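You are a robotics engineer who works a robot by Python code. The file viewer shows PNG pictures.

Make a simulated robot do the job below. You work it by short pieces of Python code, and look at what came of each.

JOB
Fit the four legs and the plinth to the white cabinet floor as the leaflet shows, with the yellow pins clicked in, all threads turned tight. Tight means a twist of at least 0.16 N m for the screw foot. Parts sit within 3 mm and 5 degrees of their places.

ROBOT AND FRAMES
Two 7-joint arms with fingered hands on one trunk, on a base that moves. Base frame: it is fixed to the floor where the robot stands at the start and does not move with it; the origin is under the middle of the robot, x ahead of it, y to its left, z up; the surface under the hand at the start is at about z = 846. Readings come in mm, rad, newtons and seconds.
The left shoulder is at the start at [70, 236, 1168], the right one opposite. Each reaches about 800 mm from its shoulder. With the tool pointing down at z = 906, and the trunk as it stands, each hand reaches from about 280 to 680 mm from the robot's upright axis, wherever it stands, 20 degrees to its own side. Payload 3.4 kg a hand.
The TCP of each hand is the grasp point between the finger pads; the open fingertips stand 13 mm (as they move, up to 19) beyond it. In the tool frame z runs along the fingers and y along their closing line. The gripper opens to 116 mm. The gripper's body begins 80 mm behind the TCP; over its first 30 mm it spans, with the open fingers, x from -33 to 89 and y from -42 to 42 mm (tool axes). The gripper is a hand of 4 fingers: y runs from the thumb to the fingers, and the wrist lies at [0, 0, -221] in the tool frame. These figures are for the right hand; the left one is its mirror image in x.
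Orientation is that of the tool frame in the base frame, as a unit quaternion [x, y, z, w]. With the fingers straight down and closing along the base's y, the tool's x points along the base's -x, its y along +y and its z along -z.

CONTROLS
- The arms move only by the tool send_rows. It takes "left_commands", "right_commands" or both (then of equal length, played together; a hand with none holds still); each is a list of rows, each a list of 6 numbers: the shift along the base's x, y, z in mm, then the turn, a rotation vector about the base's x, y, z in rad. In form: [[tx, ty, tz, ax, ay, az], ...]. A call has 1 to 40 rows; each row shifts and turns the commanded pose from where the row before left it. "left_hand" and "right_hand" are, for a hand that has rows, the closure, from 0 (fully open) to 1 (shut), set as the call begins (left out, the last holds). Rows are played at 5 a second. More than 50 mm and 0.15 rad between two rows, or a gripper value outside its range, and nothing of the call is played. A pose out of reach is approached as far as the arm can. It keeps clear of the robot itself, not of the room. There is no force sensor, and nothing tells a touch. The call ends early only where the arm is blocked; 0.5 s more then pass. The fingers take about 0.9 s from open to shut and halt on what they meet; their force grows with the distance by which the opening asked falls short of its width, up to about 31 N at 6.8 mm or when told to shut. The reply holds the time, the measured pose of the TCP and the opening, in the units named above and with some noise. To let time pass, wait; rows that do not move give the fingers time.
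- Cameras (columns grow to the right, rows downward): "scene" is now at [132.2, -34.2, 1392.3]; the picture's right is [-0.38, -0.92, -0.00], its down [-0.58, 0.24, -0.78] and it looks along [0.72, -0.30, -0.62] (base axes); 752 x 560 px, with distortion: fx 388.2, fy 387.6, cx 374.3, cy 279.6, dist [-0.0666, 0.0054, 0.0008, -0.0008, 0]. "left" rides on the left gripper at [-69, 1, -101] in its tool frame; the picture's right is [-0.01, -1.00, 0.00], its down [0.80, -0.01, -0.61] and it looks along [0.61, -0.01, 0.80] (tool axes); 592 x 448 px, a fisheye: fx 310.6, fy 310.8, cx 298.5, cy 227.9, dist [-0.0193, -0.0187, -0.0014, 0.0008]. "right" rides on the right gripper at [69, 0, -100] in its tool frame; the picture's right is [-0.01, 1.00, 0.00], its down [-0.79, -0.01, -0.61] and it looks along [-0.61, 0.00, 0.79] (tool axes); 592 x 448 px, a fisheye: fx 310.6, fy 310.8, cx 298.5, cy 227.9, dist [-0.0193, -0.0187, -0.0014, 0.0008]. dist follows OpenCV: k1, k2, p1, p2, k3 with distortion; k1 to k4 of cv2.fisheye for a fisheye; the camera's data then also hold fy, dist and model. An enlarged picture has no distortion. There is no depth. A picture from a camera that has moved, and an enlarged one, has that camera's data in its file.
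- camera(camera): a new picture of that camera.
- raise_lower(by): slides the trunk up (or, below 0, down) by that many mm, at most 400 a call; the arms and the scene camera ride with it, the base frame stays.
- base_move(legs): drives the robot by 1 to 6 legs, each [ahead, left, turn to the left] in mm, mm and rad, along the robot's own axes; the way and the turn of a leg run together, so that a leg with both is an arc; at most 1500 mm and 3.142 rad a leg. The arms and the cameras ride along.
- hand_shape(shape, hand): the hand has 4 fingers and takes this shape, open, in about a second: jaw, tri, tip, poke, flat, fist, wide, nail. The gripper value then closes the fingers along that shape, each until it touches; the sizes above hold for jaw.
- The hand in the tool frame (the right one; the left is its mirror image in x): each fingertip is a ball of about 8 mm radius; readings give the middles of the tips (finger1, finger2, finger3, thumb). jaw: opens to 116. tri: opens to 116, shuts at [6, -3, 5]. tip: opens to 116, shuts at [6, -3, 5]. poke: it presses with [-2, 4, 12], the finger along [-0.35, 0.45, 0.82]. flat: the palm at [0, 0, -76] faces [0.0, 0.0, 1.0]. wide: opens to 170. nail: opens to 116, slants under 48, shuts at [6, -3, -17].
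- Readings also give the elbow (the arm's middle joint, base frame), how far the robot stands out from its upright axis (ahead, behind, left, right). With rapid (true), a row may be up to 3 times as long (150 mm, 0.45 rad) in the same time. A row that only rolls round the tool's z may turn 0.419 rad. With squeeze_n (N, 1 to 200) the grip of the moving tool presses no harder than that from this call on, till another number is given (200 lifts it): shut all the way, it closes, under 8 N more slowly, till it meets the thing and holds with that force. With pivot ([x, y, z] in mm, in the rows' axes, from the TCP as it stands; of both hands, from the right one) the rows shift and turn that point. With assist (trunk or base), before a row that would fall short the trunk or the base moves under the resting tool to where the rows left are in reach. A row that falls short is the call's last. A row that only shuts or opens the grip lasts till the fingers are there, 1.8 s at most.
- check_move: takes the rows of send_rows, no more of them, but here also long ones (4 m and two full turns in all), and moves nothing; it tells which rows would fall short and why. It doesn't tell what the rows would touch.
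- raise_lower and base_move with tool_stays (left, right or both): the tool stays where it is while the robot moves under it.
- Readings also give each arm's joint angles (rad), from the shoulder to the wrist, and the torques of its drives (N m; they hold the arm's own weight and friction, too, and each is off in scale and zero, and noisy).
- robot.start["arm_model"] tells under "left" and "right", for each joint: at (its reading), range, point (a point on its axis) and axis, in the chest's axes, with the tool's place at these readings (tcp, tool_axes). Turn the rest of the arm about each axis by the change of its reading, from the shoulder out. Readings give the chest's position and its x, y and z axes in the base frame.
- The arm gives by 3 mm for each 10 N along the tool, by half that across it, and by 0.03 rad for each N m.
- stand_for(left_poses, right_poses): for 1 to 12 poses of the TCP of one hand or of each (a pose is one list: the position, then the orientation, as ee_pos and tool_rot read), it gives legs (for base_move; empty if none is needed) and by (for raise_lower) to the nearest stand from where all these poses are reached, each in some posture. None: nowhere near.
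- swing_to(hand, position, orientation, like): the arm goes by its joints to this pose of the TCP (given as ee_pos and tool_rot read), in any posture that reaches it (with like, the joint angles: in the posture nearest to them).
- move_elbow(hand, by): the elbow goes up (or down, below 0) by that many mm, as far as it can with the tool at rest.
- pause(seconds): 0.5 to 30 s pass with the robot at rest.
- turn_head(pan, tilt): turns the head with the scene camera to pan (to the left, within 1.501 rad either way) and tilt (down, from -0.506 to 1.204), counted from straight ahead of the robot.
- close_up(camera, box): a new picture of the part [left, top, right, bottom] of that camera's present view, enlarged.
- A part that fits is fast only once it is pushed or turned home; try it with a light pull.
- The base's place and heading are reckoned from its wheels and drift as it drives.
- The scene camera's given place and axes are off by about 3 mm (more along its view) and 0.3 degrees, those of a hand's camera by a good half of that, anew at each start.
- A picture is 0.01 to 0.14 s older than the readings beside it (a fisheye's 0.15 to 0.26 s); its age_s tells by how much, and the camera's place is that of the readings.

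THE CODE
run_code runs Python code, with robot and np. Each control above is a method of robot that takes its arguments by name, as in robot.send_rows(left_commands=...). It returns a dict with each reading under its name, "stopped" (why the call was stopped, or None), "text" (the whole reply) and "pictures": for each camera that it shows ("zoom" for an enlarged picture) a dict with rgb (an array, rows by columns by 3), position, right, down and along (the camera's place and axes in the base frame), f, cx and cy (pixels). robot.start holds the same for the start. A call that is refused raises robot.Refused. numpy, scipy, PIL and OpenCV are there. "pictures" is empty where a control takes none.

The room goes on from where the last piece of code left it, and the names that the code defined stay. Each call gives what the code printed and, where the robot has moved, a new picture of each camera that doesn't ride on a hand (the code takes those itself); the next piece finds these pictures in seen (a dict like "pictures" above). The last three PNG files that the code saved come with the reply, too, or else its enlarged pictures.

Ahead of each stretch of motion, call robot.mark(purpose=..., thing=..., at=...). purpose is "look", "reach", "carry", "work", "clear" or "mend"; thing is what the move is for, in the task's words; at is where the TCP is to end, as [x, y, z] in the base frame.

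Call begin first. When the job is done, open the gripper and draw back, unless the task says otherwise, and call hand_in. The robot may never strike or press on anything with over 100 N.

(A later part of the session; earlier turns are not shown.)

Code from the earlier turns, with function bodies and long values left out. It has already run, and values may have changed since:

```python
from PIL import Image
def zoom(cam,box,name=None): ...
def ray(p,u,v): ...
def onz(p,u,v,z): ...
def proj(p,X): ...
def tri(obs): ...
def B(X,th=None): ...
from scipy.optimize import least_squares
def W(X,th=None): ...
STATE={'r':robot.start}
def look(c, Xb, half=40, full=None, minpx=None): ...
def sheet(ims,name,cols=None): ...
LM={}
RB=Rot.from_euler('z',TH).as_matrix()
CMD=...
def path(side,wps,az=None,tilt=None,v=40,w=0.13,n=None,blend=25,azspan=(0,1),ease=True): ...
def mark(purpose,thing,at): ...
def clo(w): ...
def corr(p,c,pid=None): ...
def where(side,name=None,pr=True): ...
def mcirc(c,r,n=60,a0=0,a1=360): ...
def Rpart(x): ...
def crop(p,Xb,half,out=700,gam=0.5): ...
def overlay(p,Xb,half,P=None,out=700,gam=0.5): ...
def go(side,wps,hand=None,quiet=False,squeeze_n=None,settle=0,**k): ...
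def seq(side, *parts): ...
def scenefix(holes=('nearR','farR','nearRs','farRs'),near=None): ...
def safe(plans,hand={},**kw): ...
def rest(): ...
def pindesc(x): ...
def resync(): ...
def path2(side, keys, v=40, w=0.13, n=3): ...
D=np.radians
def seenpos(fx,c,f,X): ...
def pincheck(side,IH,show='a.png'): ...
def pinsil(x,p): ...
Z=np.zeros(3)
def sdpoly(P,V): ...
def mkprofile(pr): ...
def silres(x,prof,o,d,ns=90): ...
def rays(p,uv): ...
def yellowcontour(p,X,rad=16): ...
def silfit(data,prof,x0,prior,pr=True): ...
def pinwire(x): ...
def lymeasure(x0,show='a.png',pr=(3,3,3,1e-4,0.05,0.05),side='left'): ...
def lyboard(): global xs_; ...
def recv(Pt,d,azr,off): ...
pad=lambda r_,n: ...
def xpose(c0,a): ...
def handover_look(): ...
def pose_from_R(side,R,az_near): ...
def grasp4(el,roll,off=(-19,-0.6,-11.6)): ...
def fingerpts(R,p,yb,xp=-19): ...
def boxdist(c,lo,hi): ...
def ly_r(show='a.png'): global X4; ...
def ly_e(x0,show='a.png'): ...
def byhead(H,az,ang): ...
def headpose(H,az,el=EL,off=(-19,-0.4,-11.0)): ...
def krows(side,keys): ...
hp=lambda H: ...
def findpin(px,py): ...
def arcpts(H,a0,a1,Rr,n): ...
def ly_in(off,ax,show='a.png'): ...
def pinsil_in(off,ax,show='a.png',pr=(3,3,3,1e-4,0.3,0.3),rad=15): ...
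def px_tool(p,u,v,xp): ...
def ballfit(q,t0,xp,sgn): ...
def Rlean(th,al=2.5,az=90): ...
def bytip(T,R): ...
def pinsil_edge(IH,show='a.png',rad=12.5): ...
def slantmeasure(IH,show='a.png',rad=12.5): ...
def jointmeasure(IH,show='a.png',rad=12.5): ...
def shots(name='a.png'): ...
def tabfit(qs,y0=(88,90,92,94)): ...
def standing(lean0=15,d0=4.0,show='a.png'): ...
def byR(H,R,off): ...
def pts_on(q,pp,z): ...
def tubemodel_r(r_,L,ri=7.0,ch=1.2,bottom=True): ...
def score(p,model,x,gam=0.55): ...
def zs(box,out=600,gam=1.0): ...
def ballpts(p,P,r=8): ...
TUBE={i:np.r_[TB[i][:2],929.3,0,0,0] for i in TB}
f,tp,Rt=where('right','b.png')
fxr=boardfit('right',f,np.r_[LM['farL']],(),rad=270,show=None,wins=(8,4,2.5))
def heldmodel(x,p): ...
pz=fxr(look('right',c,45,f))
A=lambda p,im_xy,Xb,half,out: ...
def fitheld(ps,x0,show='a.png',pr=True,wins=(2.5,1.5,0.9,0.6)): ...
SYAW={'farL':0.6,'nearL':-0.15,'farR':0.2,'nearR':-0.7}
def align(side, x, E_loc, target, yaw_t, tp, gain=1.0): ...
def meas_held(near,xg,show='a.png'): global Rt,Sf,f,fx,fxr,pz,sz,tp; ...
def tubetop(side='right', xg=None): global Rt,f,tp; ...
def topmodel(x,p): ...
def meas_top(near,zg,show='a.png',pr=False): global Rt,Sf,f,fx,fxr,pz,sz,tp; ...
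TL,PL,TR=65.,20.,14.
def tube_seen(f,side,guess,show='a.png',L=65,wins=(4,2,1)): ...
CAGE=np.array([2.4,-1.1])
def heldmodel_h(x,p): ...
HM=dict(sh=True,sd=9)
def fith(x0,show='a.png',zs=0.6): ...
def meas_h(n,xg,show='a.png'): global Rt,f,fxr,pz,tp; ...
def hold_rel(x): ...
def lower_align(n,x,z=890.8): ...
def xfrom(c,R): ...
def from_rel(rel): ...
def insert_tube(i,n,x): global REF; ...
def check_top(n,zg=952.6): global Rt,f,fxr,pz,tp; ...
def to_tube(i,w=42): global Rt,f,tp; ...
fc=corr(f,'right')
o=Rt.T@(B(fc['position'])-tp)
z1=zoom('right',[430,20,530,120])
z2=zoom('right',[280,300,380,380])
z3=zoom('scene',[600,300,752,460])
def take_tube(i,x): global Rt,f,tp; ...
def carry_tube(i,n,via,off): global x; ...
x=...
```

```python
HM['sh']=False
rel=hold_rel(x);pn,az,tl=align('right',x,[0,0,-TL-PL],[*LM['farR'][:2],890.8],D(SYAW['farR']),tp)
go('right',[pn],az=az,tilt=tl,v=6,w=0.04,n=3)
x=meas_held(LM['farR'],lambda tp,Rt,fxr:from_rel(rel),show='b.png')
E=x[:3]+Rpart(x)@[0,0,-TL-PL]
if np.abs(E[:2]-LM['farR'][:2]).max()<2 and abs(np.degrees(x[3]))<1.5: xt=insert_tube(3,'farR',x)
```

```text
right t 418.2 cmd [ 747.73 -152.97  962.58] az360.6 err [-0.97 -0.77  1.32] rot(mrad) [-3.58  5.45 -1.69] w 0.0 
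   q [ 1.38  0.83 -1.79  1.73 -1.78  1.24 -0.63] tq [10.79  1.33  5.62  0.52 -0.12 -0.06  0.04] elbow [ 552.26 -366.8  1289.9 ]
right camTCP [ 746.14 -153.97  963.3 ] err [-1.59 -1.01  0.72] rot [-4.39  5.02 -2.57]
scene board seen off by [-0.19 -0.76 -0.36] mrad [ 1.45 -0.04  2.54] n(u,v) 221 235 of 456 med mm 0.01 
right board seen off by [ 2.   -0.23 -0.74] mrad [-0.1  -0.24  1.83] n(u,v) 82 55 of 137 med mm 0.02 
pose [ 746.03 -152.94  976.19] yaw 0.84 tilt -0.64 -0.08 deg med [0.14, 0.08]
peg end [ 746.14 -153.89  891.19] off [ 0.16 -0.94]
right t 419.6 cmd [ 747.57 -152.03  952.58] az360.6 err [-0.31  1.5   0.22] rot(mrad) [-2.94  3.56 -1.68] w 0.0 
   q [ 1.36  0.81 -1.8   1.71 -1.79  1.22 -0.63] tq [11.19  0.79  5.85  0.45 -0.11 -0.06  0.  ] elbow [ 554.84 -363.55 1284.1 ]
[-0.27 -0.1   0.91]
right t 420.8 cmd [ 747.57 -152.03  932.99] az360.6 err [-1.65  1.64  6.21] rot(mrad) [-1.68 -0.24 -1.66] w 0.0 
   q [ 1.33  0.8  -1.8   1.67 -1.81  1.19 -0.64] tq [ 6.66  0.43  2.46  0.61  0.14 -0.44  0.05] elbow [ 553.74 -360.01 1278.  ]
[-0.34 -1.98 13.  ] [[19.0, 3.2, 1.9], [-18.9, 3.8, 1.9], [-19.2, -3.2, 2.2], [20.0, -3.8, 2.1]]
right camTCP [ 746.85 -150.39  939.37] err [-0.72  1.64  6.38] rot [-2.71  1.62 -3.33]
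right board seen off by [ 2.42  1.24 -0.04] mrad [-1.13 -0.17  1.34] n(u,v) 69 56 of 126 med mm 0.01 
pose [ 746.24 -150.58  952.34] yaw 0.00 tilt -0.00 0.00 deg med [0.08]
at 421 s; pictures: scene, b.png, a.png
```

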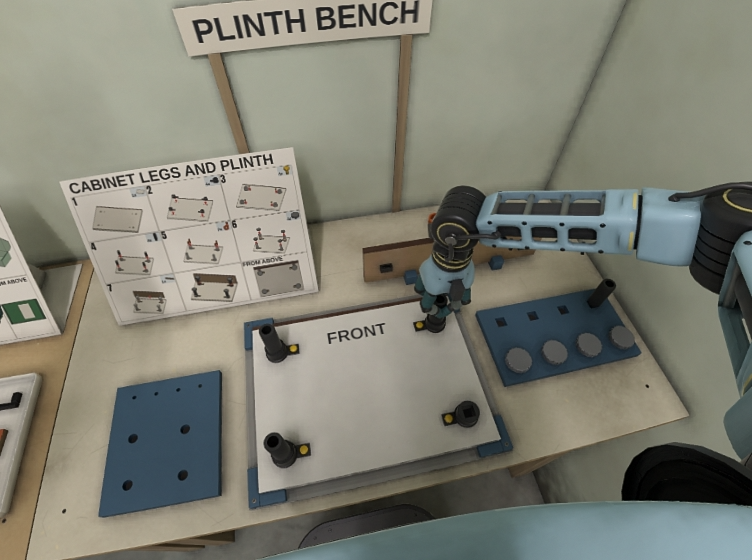

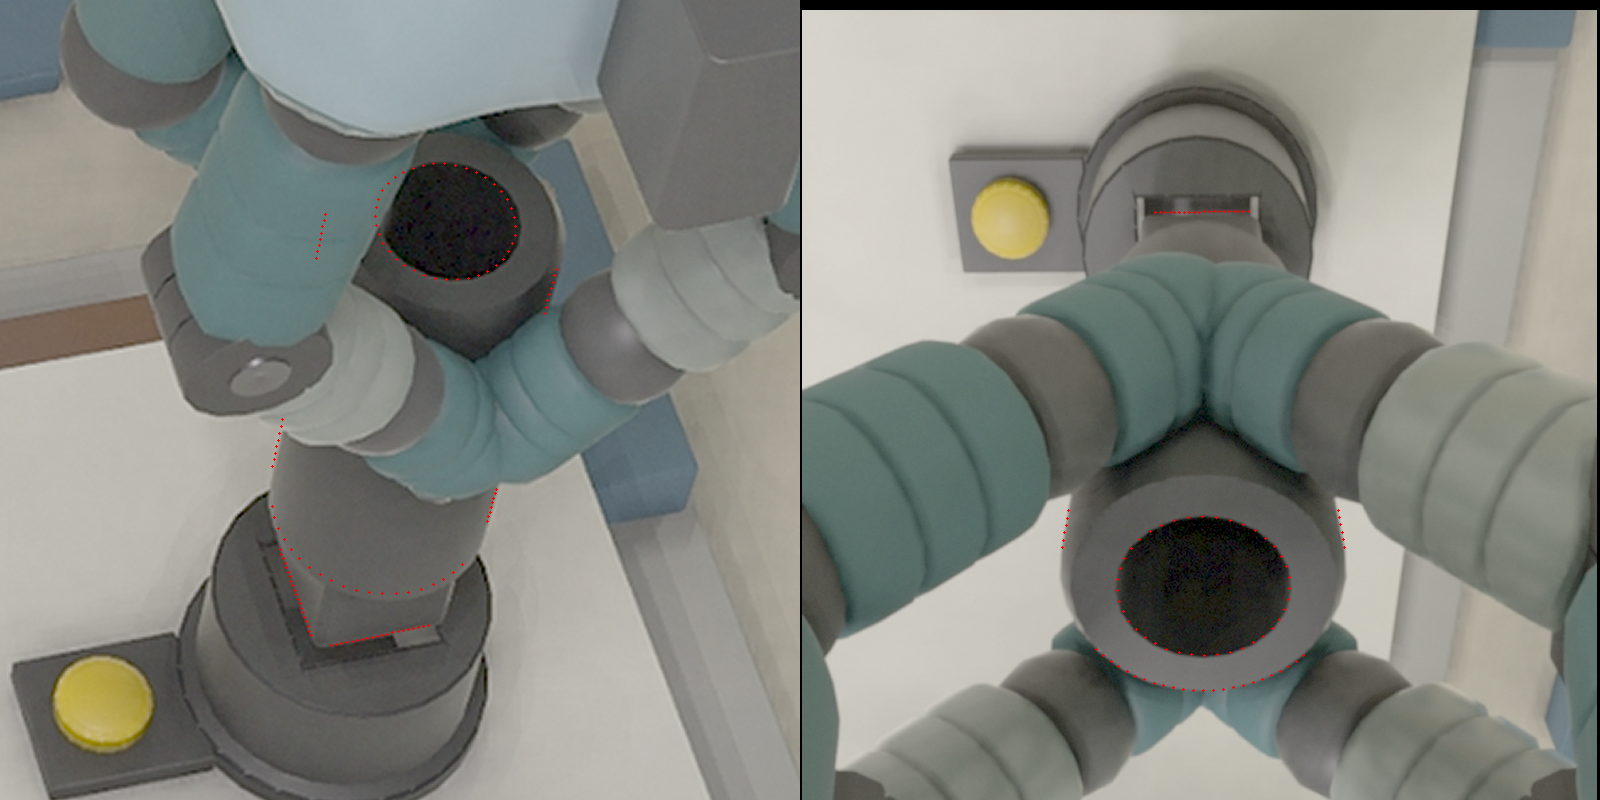

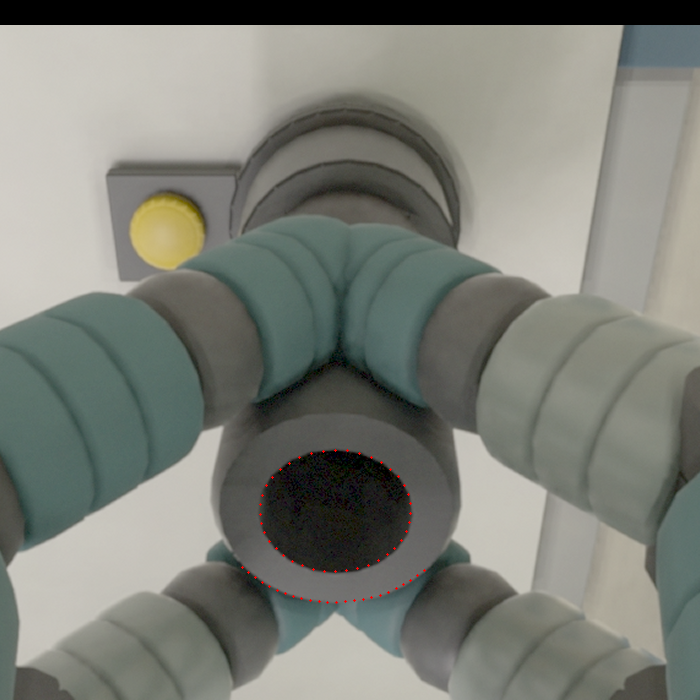

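```python
x=to_tube(4,w=26);print(B(STATE['r']['right_elbow']))
```

```text
right t 425.5 cmd [ 726.49 -499.75  958.  ] az360.0 err [ 0.68  0.37 -0.4 ] rot(mrad) [-1.9  -0.62 -2.65] w 25.8 
   q [ 1.37  1.27 -1.83  1.17 -1.44  1.13 -1.7 ] tq [ 8.92  2.73  4.93 -1.03 -0.12  0.    0.03] elbow [ 454.77 -435.08 1308.4 ]
right camTCP [ 726.44 -498.8   957.73] err [-0.04  0.94 -0.27] rot [ 0.64  0.27 -1.37]
pose [ 726.1  -496.31  928.38] yaw -0.00 tilt -0.06 0.03 deg med [0.08]
in tool [-0.34 -2.47 29.35]
[ 454.77 -435.08 1308.4 ]
at 426 s; pictures: scene, b.png, a.png
```

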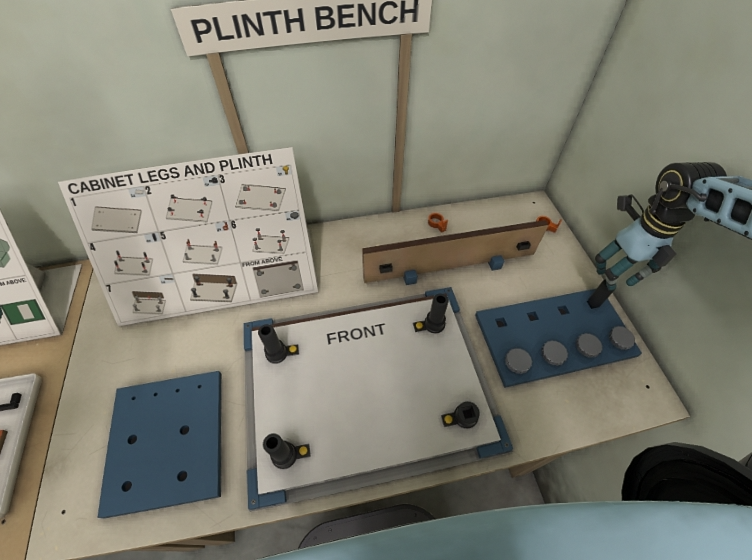

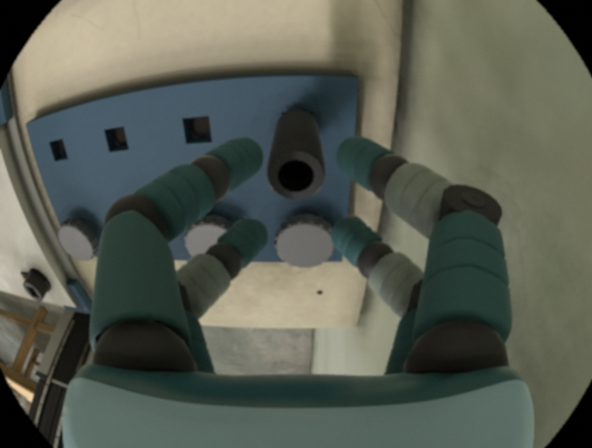

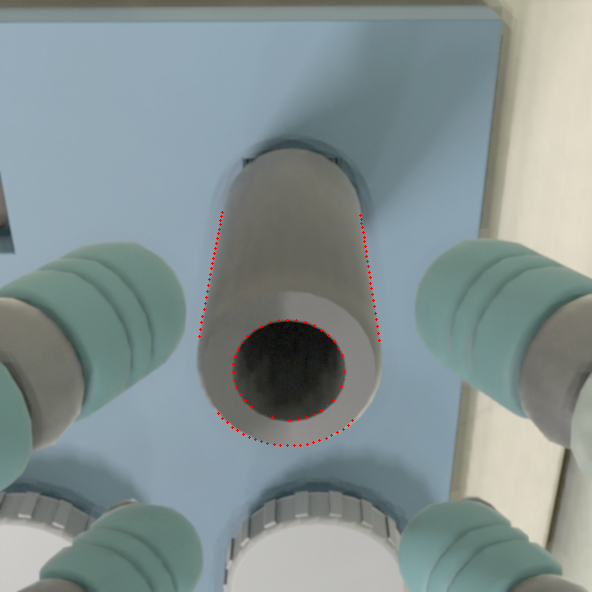

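```python
Sf,fx=scenefix();fc=corr(f,'right')
# hand picture referenced on tube 4 as seen
dseen=x[:3]-TUBE[4][:3];print(dseen)
def fxt(q):
    q=corr(q,'right');q['position']=q['position']-RB@dseen;return q
FOOT={};ims=[];FP={}
for i,(ps_,ph) in {1:((518,360),(77,237)),2:((555,352),(205,237)),3:((589,345),(205,237)),4:((622,338),(304,243))}.items():
    if i==2: ph=None
    if i==1: ph=None
    if ph is not None:
        X,e=tri([(fx(Sf),*ps_),(fxt(f),*ph)]);print(i,B(X),e)
    print(i,B(onz(fx(Sf),*ps_,878)))
zc=[fx(look('scene',np.array(c),h,Sf)) for c,h in [((1020,-250,860),45),((950,-510,860),45),((660,-290,875),45),((660,-430,875),45),((888,-100,890),60),((888,-380,890),60)]]
ZC1=zc
sheet([Image.fromarray((255*(z['rgb']/255.)**0.7).astype(np.uint8)).resize((600,600)) for z in zc],'a.png',3)
```

```text
scene board seen off by [-0.1  -0.79 -0.46] mrad [ 1.35 -0.69  2.15] n(u,v) 233 234 of 467 med mm 0.01 
[ 1.62  2.94 -0.92]
1 [ 633.58 -277.35  878.  ]
2 [ 633.04 -352.76  878.  ]
3 [ 636.87 -426.71  869.72] [4.11, 4.11]
3 [ 631.61 -424.47  878.  ]
4 [ 633.4  -503.93  869.37] [0.27, 0.27]
4 [ 630.33 -497.18  878.  ]
at 426 s; pictures: a.png
```

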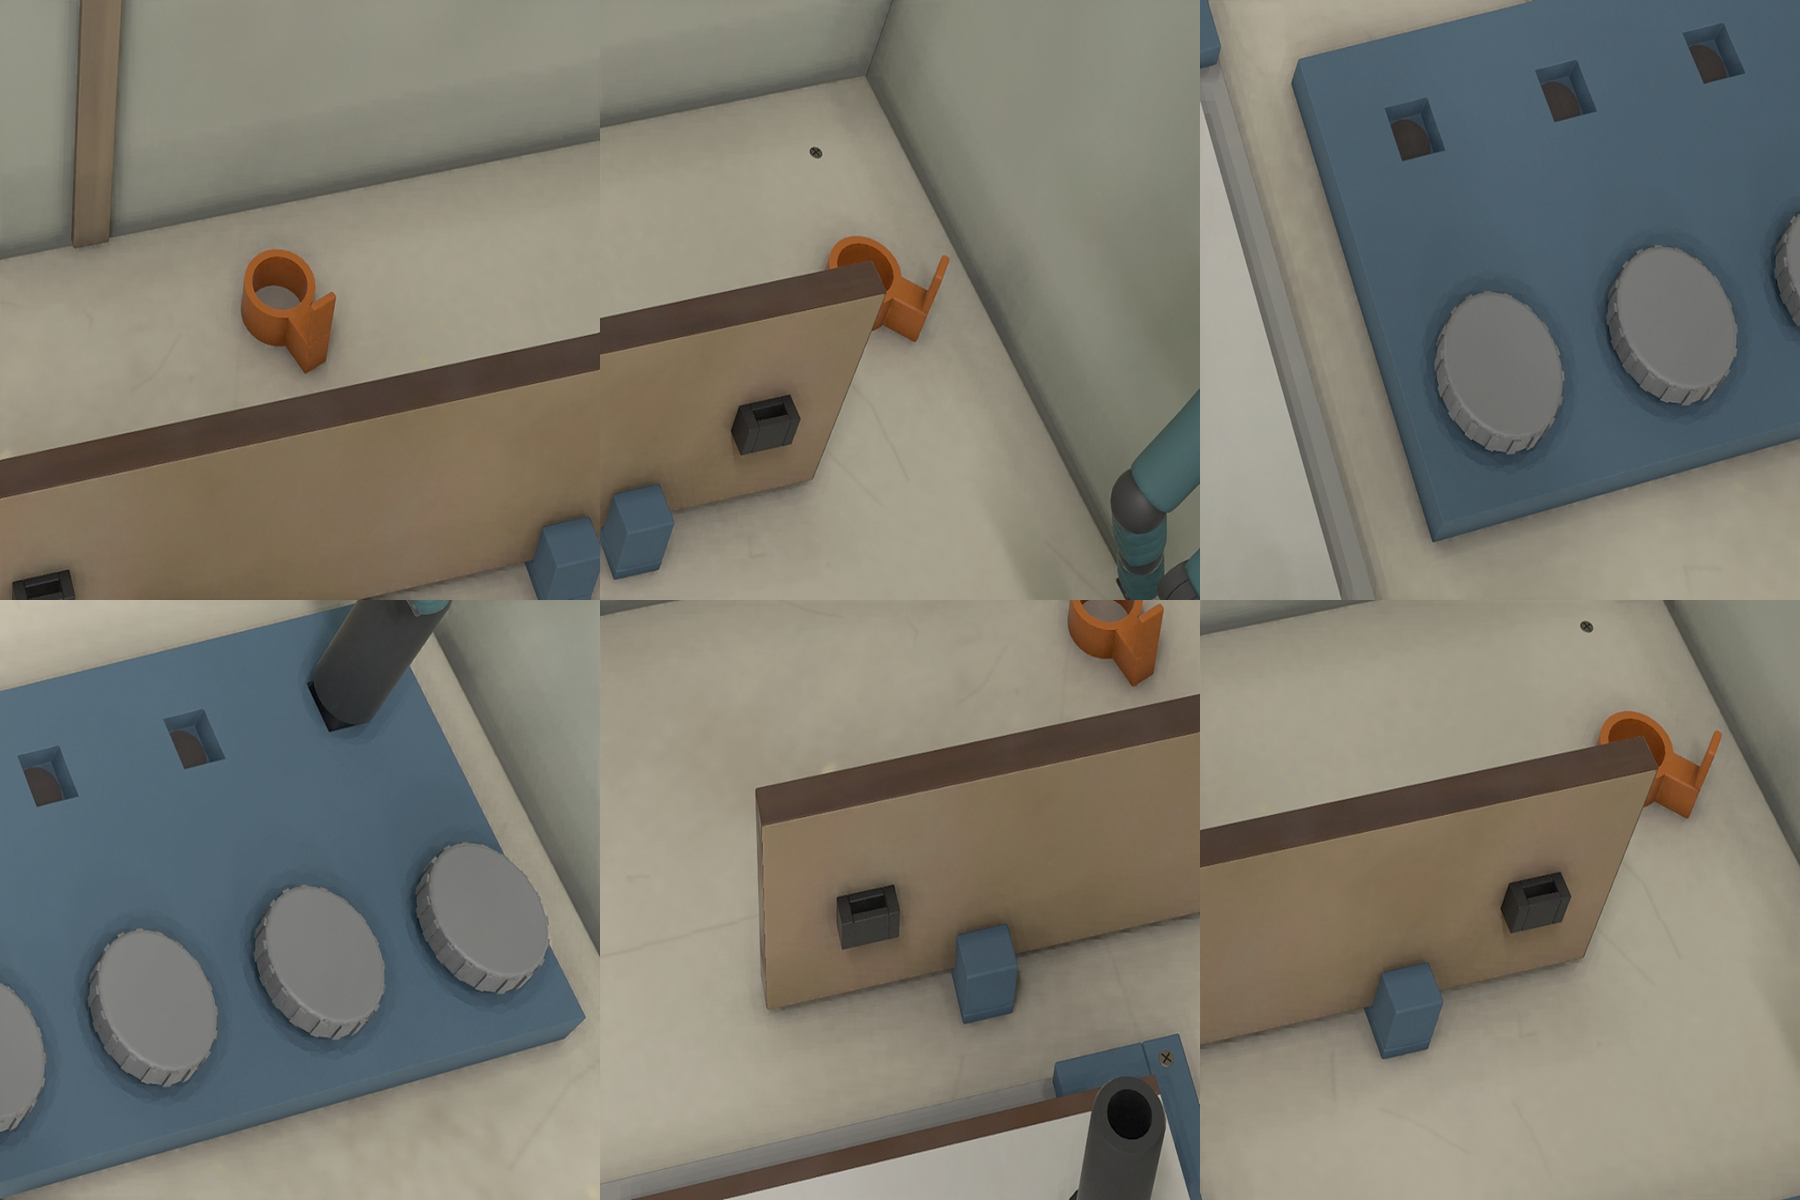

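```python
FH4=fxt(look('right',np.array([633.,-503,870]),35,f));FS4=fx(look('scene',np.array([633.,-503,870]),35,Sf))
HM['sh']=True
def carry_tube(i,n,via,off):
    global x,f,tp,Rt,fxr,pz
    tg=np.r_[LM[n][:2]+off,968];mark('carry','black tube %d'%i,[*tg[:2],939]);c=CMD['right']['p']
    pl=seq('right',([c+[0,0,26]],dict(v=9,ease=False)),([c+[0,0,72]]+via+[tg+[0,0,18],tg],dict(v=45,blend=35)))
    safe({'right':pl})
    x=meas_held(LM[n],lambda tp,Rt,fxr:np.r_[tp+Rt@[CAGE[0],CAGE[1],-13.5]-fxr.y[:3],0,0,0]);print(STATE['r']['right_fingertips']);return x
if take_tube(4,x): x=carry_tube(4,'nearR',[],[1.0,-0.5])
```

```text
right t 427.1 cmd [ 723.75 -498.37  915.  ] az360.0 err [-0.98  1.11 -0.2 ] rot(mrad) [ 0.    0.   -2.65] w 25.8 
   q [ 1.26  1.21 -1.84  1.08 -1.39  1.02 -1.73] tq [ 8.31  3.78  4.24 -1.13 -0.13 -0.11  0.03] elbow [ 470.74 -430.82 1292.4 ]
right camTCP [ 722.27 -498.49  915.34] err [-1.48 -0.12  0.34] rot [0.27 0.47 0.07]
pose [ 726.27 -497.63  927.64] yaw -0.00 tilt -0.10 0.02 deg med [0.2]
off [1.59 0.24]
right t 429.2 cmd [ 725.34 -498.61  915.  ] az360.0 err [1.8  0.95 0.1 ] rot(mrad) [-1.9  -0.62 -2.65] w 0.2 
   q [ 1.26  1.2  -1.84  1.08 -1.39  1.03 -1.73] tq [ 8.95  3.85  4.38 -1.35 -0.01 -0.04 -0.02] elbow [ 470.42 -425.48 1290.6 ]
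[[18.3, 4.5, 3.1], [-18.5, 5.2, 5.6], [-19.0, -7.4, 3.8], [19.8, -2.6, 3.5]]
right t 433.4 cmd [ 561.98 -152.64  968.  ] az360.0 err [0.08 1.48 1.8 ] rot(mrad) [-1.9  -0.62 -2.65] w 0.2 
   q [ 1.26  1.19 -1.89  2.43 -2.13  1.28 -0.23] tq [ 6.1   1.78  3.99  1.91 -0.07 -0.07 -0.04] elbow [ 468.41 -426.46 1292.2 ]
right camTCP [ 561.32 -151.7   969.94] err [-0.66  0.93  1.94] rot [-0.03  0.43 -0.25]
scene board seen off by [-0.29 -0.78 -0.31] mrad [ 1.44 -0.65  2.98] n(u,v) 219 181 of 400 med mm 0.01 
right board seen off by [ 2.34  0.41 -0.18] mrad [ 0.91 -0.44  0.26] n(u,v) 51 42 of 95 med mm 0.02 
pose [ 560.33 -150.07  982.35] yaw -0.64 tilt 0.43 -1.59 deg med [0.18, 0.08]
peg end [ 562.69 -149.43  897.38] off [1.71 2.71]
[[18.8, 5.0, 4.1], [-19.5, 4.3, 5.0], [-19.4, -6.9, 4.6], [19.9, -2.2, 2.6]]
at 434 s; pictures: scene, a.png
```

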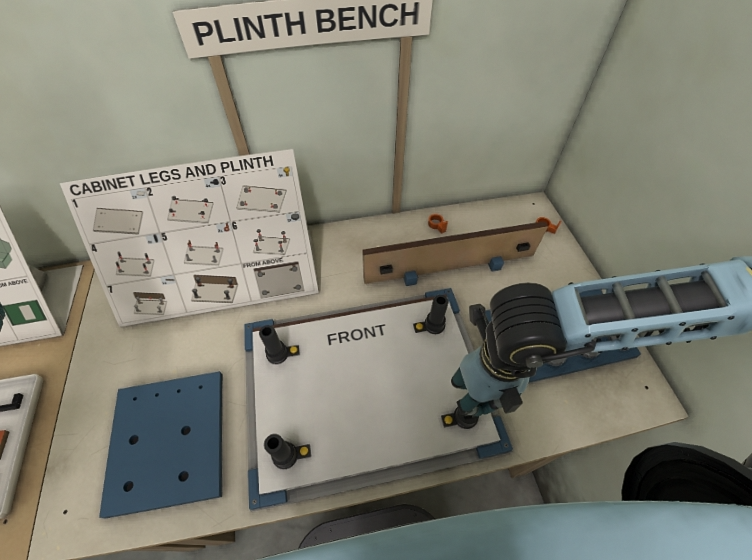

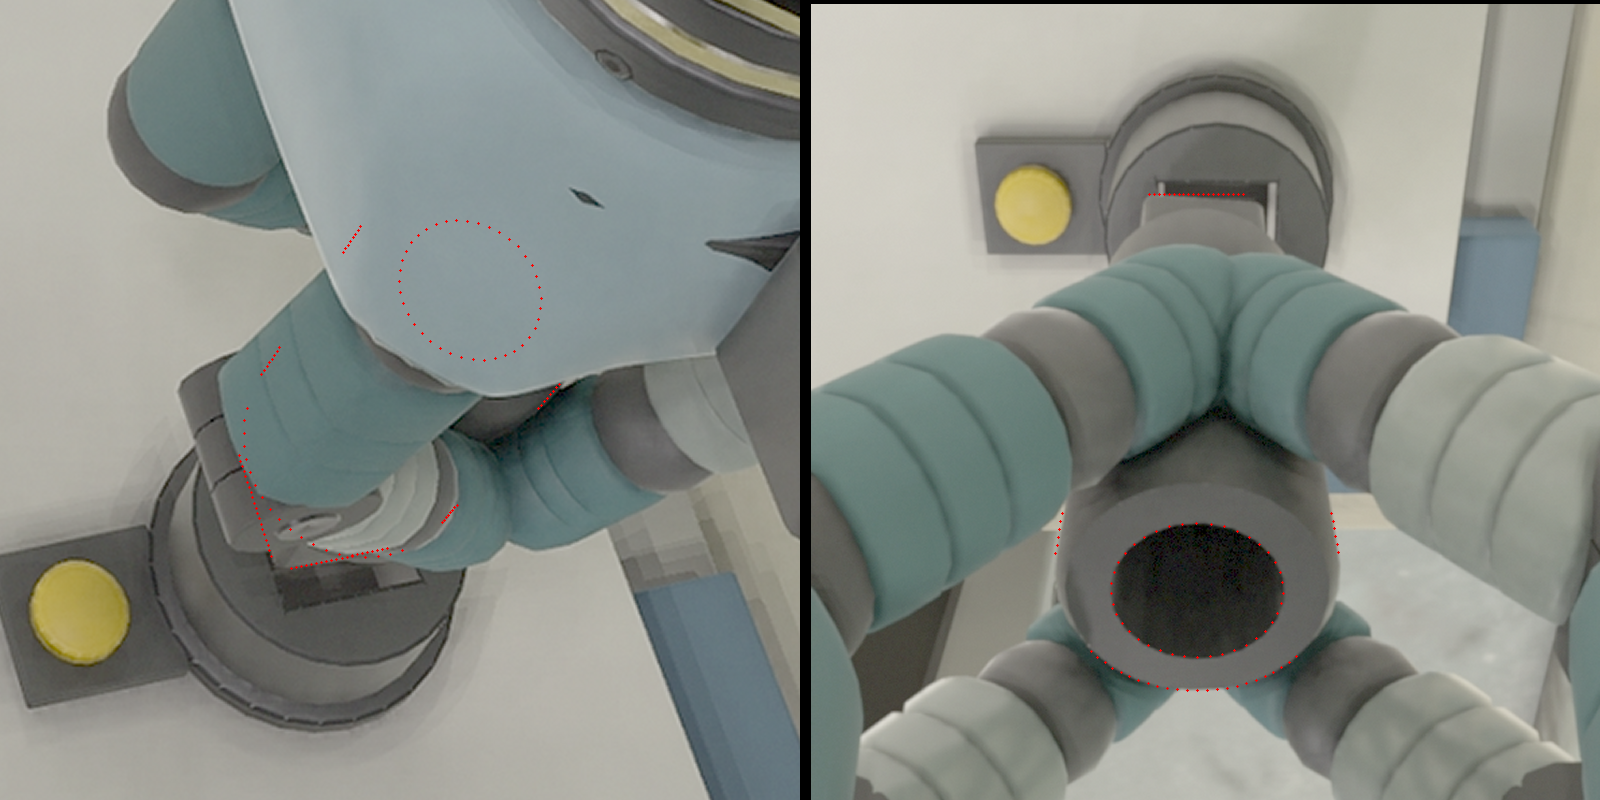

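```python
x0=x.copy();x0[3]=D(-3);x0[4]=D(-0.1);x0[5]=D(-1.3)
x=fith(x0);print(LM['nearR'])
```

```text
pose [ 560.23 -150.07  982.24] yaw -4.62 tilt -0.07 -1.41 deg med [0.07]
peg end [ 562.32 -150.17  897.27]
[ 560.98 -152.14  863.85]
at 434 s; pictures: a.png
```

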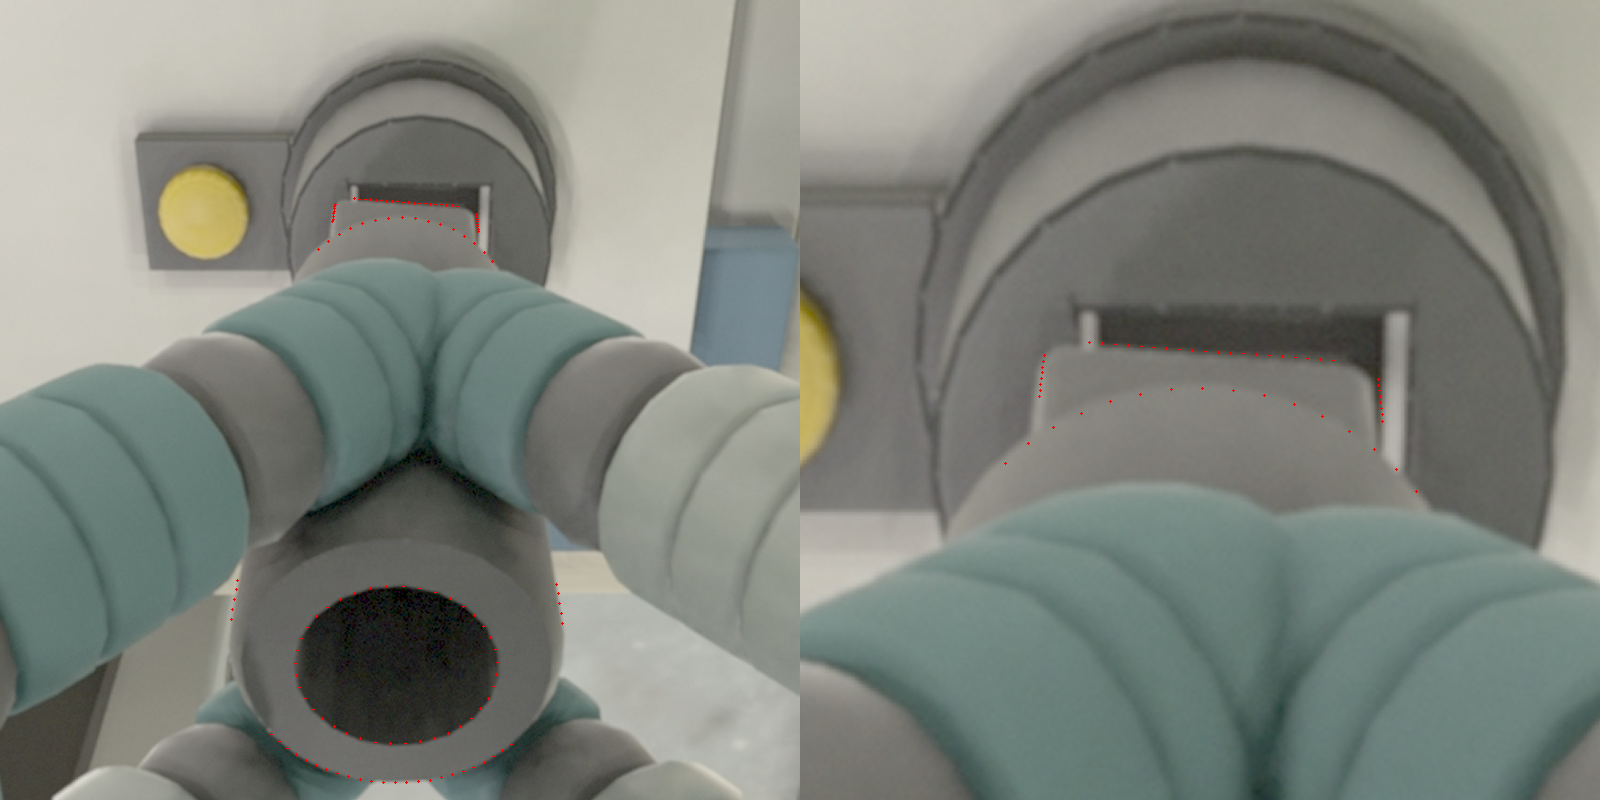

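```python
x[4]+=D(0.15)
x=lower_align('nearR',x)
import shutil;shutil.copy('a.png','b.png')
E=x[:3]+Rpart(x)@[0,0,-TL-PL]
if np.abs(E[:2]-LM['nearR'][:2]).max()<2 and abs(np.degrees(x[3])+0.7)<1.5: xt=insert_tube(4,'nearR',x)
```

```text
right t 435.0 cmd [ 562.54 -154.67  961.54] az363.9 err [-0.81  0.92  0.66] rot(mrad) [-1.48 -0.52 -3.97] w 0.2 
   q [ 1.26  1.17 -1.9   2.4  -2.1   1.28 -0.31] tq [ 5.99  2.29  3.82  2.01 -0.07 -0.01 -0.02] elbow [ 472.18 -423.82 1289.9 ]
right camTCP [ 561.36 -153.53  962.02] err [-1.18  1.14  0.48] rot [-2.2   0.93 -6.38]
right board seen off by [ 2.68  1.07 -0.23] mrad [-1.72 -1.99  0.51] n(u,v) 58 39 of 97 med mm 0.03 
pose [ 560.06 -152.62  974.13] yaw -1.01 tilt 0.07 0.06 deg med [0.06]
peg end [ 559.96 -152.52  889.13]
off [-1.02 -0.38]
right t 436.5 cmd [ 563.56 -154.29  951.54] az363.9 err [-0.02 -0.24  0.76] rot(mrad) [-4.06  0.66 -5.86] w 0.2 
   q [ 1.24  1.16 -1.91  2.37 -2.13  1.25 -0.31] tq [ 6.08  1.67  4.02  2.29 -0.16 -0.06  0.02] elbow [ 477.76 -421.96 1288.1 ]
[-0.17 -0.31  0.69]
right t 437.9 cmd [ 563.56 -154.29  934.01] az363.9 err [-0.02  1.12  4.99] rot(mrad) [-3.38 -1.21 -5.87] w 0.2 
   q [ 1.21  1.13 -1.92  2.33 -2.16  1.23 -0.31] tq [ 4.72  2.03  2.33  0.21 -0.46 -0.32  0.03] elbow [ 480.14 -416.75 1279.2 ]
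[-1.77 -0.85 11.91] [[18.8, 5.0, 4.1], [-18.9, 1.2, 2.4], [-19.5, -4.8, 4.2], [19.9, -2.2, 2.6]]
right camTCP [ 562.02 -153.23  938.21] err [-1.53  1.06  4.2 ] rot [-1.68 -0.64 -4.98]
right board seen off by [ 2.1   0.95 -0.2 ] mrad [-1.29 -3.06  1.01] n(u,v) 53 39 of 92 med mm 0.03 
pose [ 561.54 -152.53  952.31] yaw -0.00 tilt 0.00 0.00 deg med [0.06]
at 438 s; pictures: scene, b.png, a.png
```

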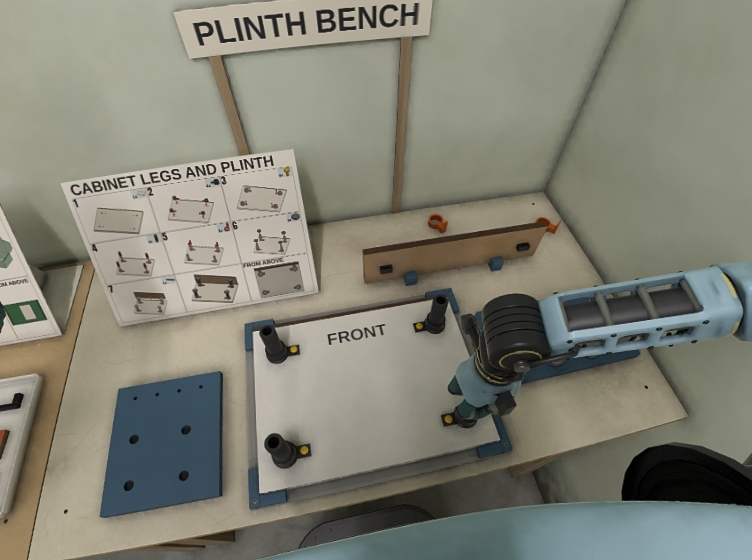

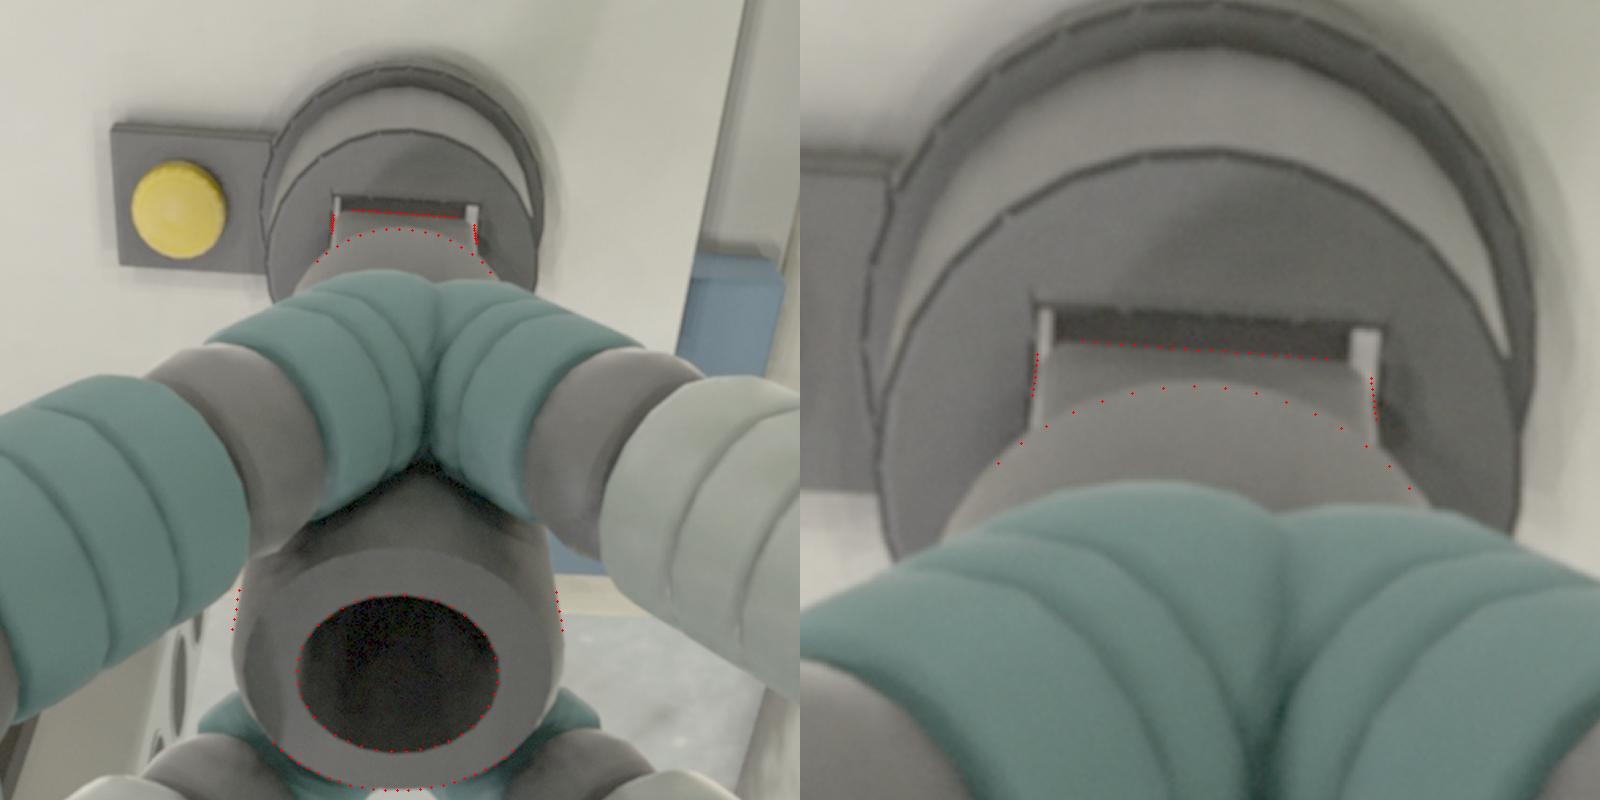

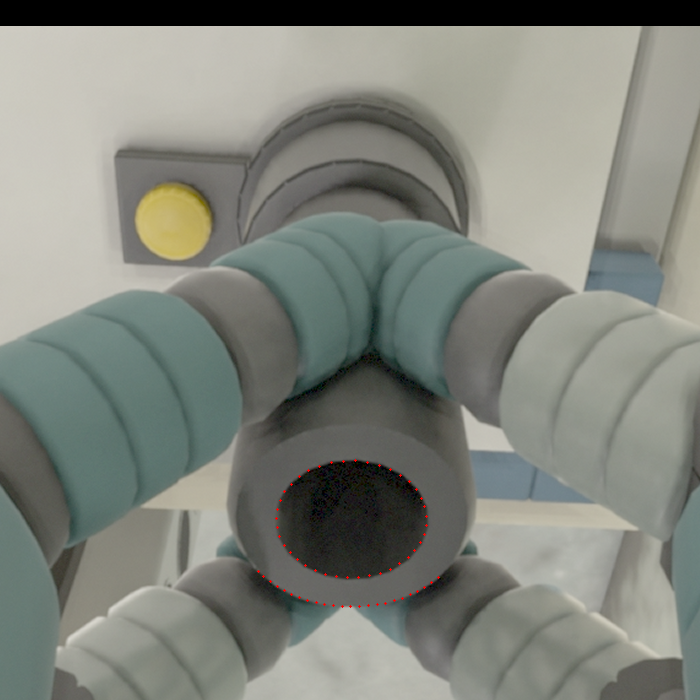

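```python
Sf,fx=scenefix()
c1=B(onz(fx(Sf),436,220,860));c2=B(onz(fx(Sf),543,222,860));print(c1,c2)
ZA=fx(look('scene',c1,45,Sf));ZB=fx(look('scene',c2,45,Sf));print(ZA['rgb'].shape)
sheet([overlay(ZA,c1,45,None,out=900,gam=0.8),overlay(ZB,c2+[-5,-10,0],45,None,out=900,gam=0.8)],'a.png')
```

```text
scene board seen off by [-0.08 -0.83 -0.44] mrad [ 1.52 -0.29  2.59] n(u,v) 209 183 of 392 med mm 0.01 
[1026.26 -244.36  860.  ] [ 966.57 -502.57  860.  ]
(561, 752, 3)
at 438 s; pictures: a.png
```

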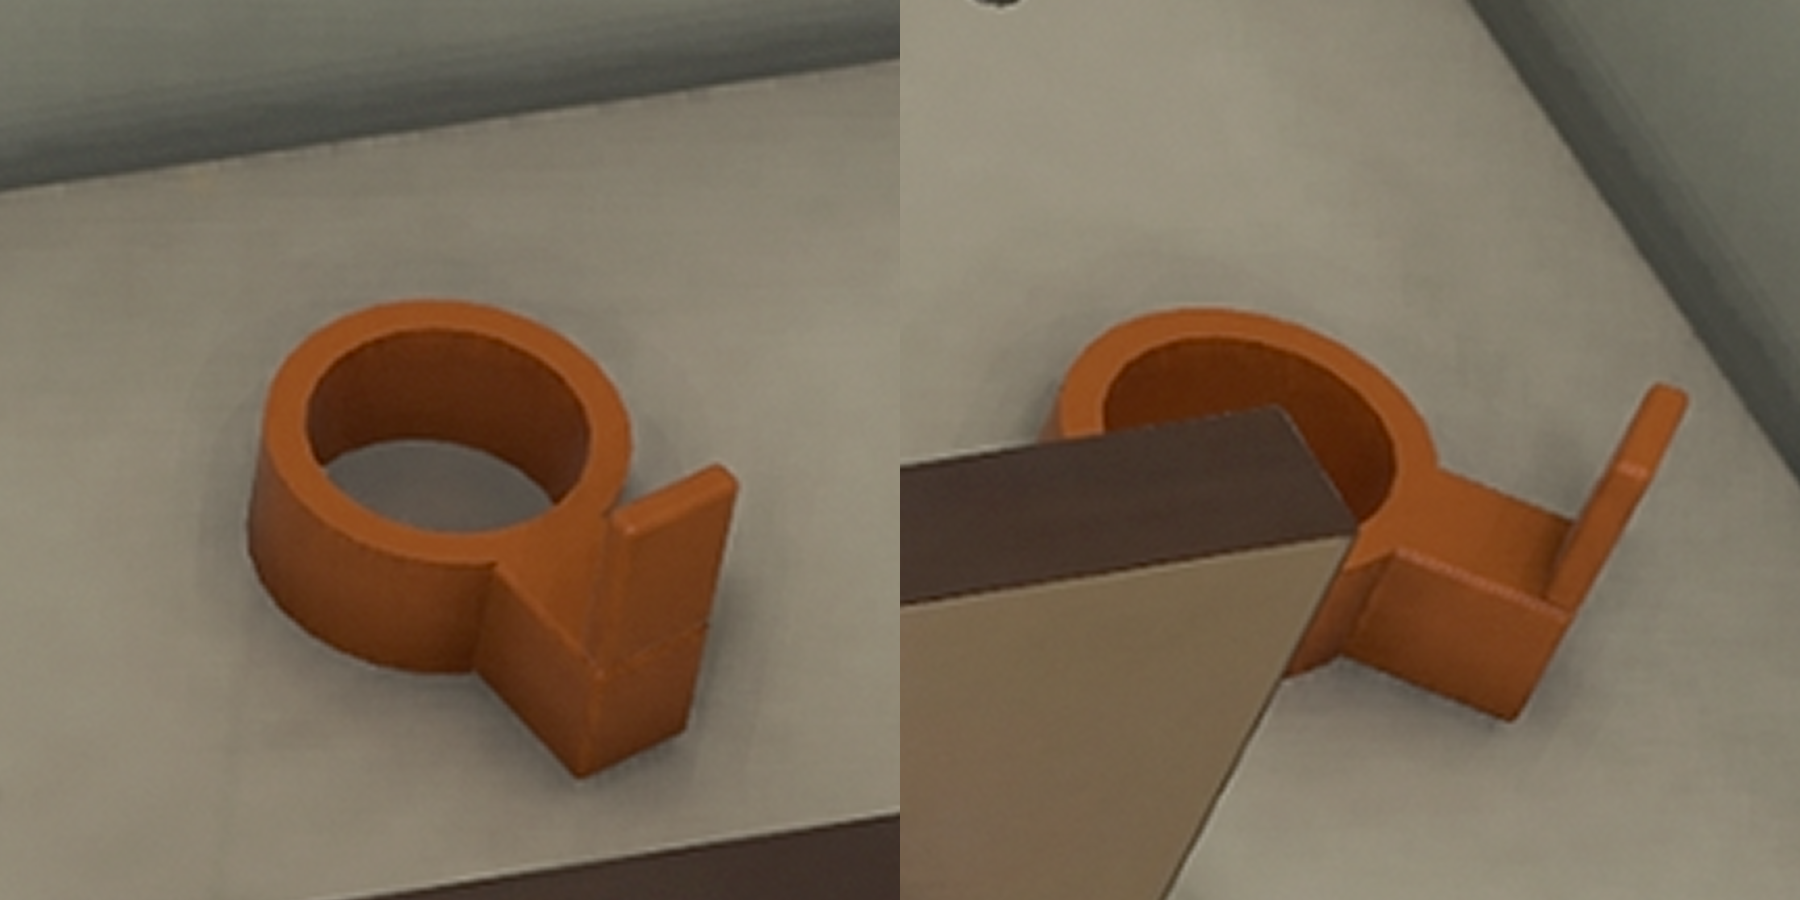

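```python
_,fA=crop(ZA,c1,45,900);_,fB=crop(ZB,c2+[-5,-10,0],45,900);Z0=845.8
def clipres(q):
    Ri,Ro,H,w,Lo,t,Ht=q[6:];xj=np.sqrt(Ro**2-w**2);e=[]
    for k,(ff,pts,circ) in enumerate([(fA,[((Lo,-w,0),(580,778)),((Lo,w,0),(686,731)),((Lo,-w,H),(603,675)),((Lo,w,H),(708,624)),((xj,-w,H),(497,566)),((xj,-w,0),(473,668)),((Lo,-w,Ht),(628,535)),((Lo,w,Ht),(739,483)),((Lo-t,-w,Ht),(611,513)),((Lo-t,w,Ht),(720,462))],
        [(Ri,H,[(307,415),(440,329),(590,440),(455,533)]),(Ro,H,[(264,420),(435,299),(631,435)]),(Ro,0,[(248,535),(300,625),(380,667),(440,674)]),(Ri,0,[(420,439),(327,465),(555,502)])]),
        (fB,[((Lo,-w,0),(614,724)),((xj,-w,0),(438,657)),((xj,-w,H),(500,549)),((Lo,-w,H),(668,620)),((Lo,-w,Ht),(750,471)),((Lo-t,-w,Ht),(722,461)),((Lo,w,Ht),(790,394)),((Lo-t,w,Ht),(760,382)),((xj,w,H),(538,467))],
        [(Ri,H,[(203,410),(310,338),(495,460)]),(Ro,H,[(160,410),(305,308),(480,385)])])]):
        xx=np.r_[q[3*k:3*k+2],Z0,q[3*k+2],0,0];R=Rpart(xx)
        e+=list((ff(np.array([a for a,b in pts])@R.T+xx[:3])-np.array([b for a,b in pts])).ravel())
        for r_,z,pp in circ:
            C=ff(mcirc((0,0,z),r_,1440)[0]+xx[:3]);cen=ff(np.array([[0,0,z]])+xx[:3])[0]
            for p_ in pp:
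                j=np.linalg.norm(C-p_,axis=1).argmin();tn=C[(j+1)%1440]-C[j-1];nn=np.array([tn[1],-tn[0]])/np.linalg.norm(tn);e.append((C[j]-p_)@nn)
    return np.array(e)
s=least_squares(clipres,[1028,-243,D(-165),968,-500,D(-130),14.5,18.5,20,7,38,3,45],loss='soft_l1',f_scale=3)
print(s.x[:2],np.degrees(s.x[2]),s.x[3:5],np.degrees(s.x[5]),s.x[6:],np.round(s.fun))
```

```text
code242:3: RuntimeWarning: invalid value encountered in sqrt
  Ri,Ro,H,w,Lo,t,Ht=q[6:];xj=np.sqrt(Ro**2-w**2);e=[]
[1027.6  -244.48] -161.53856109836613 [ 963.8  -502.26] -134.4187921444373 [14.16 18.34 15.38  6.54 34.47  2.97 35.18] [-1.  3. -1.  1. -2. -1.  0.  0. -1. -3.  3.  3.  2. -3.  0. -1.  0. -0.  1.  1. -1.  2. -1. -1.  0.  2. -1. -1.  0.  3.  2. -0. -1.  1. -2. -0.  3. -2. -3.
 -1.  4. -3.  1.  5. -2.  3.  0. -1.  0. -0. -0.  0. -1.  1.  0. -1.  2. -9.]
at 438 s; pictures: none, as the robot has not moved
```

```python
CLIP={'A':np.r_[1027.6,-244.5,Z0,D(-161.5),0,0],'B':np.r_[963.8,-502.3,Z0,D(-134.4),0,0]}
def uncrop(p,Xb,half,out):
    uv=proj(p,W(Xb))[0];sc=p['f']/((W(Xb)-p['position'])@p['along']);h=half*sc
    return lambda a,b:((a+0.5)*2*h/out+uv[0]-h,(b+0.5)*2*h/out+uv[1]-h)
uA=uncrop(ZA,c1,45,900);uB=uncrop(ZB,c2+[-5,-10,0],45,900)
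print([B(onz(ZA,*uA(*q),Z0)) for q in [(0,190),(899,58)]],[B(onz(ZB,*uB(*q),Z0)) for q in [(565,0),(899,487)]])
f,tp,Rt=where('right')
HB=fx(look('scene',tp+[0,0,120],130,Sf))
sheet([overlay(HB,tp+[0,0,120],130,None,out=1100,gam=0.6)],'a.png')
PLz=[fx(look('scene',np.array(c),60,Sf)) for c in [(880,-80,895),(880,-400,895)]]
sheet([overlay(p,np.array(c),70,None,out=900,gam=0.6) for p,c in zip(PLz,[(880,-80,895),(880,-400,895)])],'b.png')
```

```text
[array([1085.06, -215.67,  845.8 ]), array([1084.27, -313.92,  845.8 ])] [array([1031.42, -566.92,  845.8 ]), array([ 958.73, -566.31,  845.8 ])]
right camTCP [ 562.04 -153.23  938.21] err [-1.52  1.06  4.21] rot [-1.7  -0.64 -4.99]
at 438 s; pictures: a.png, b.png
```

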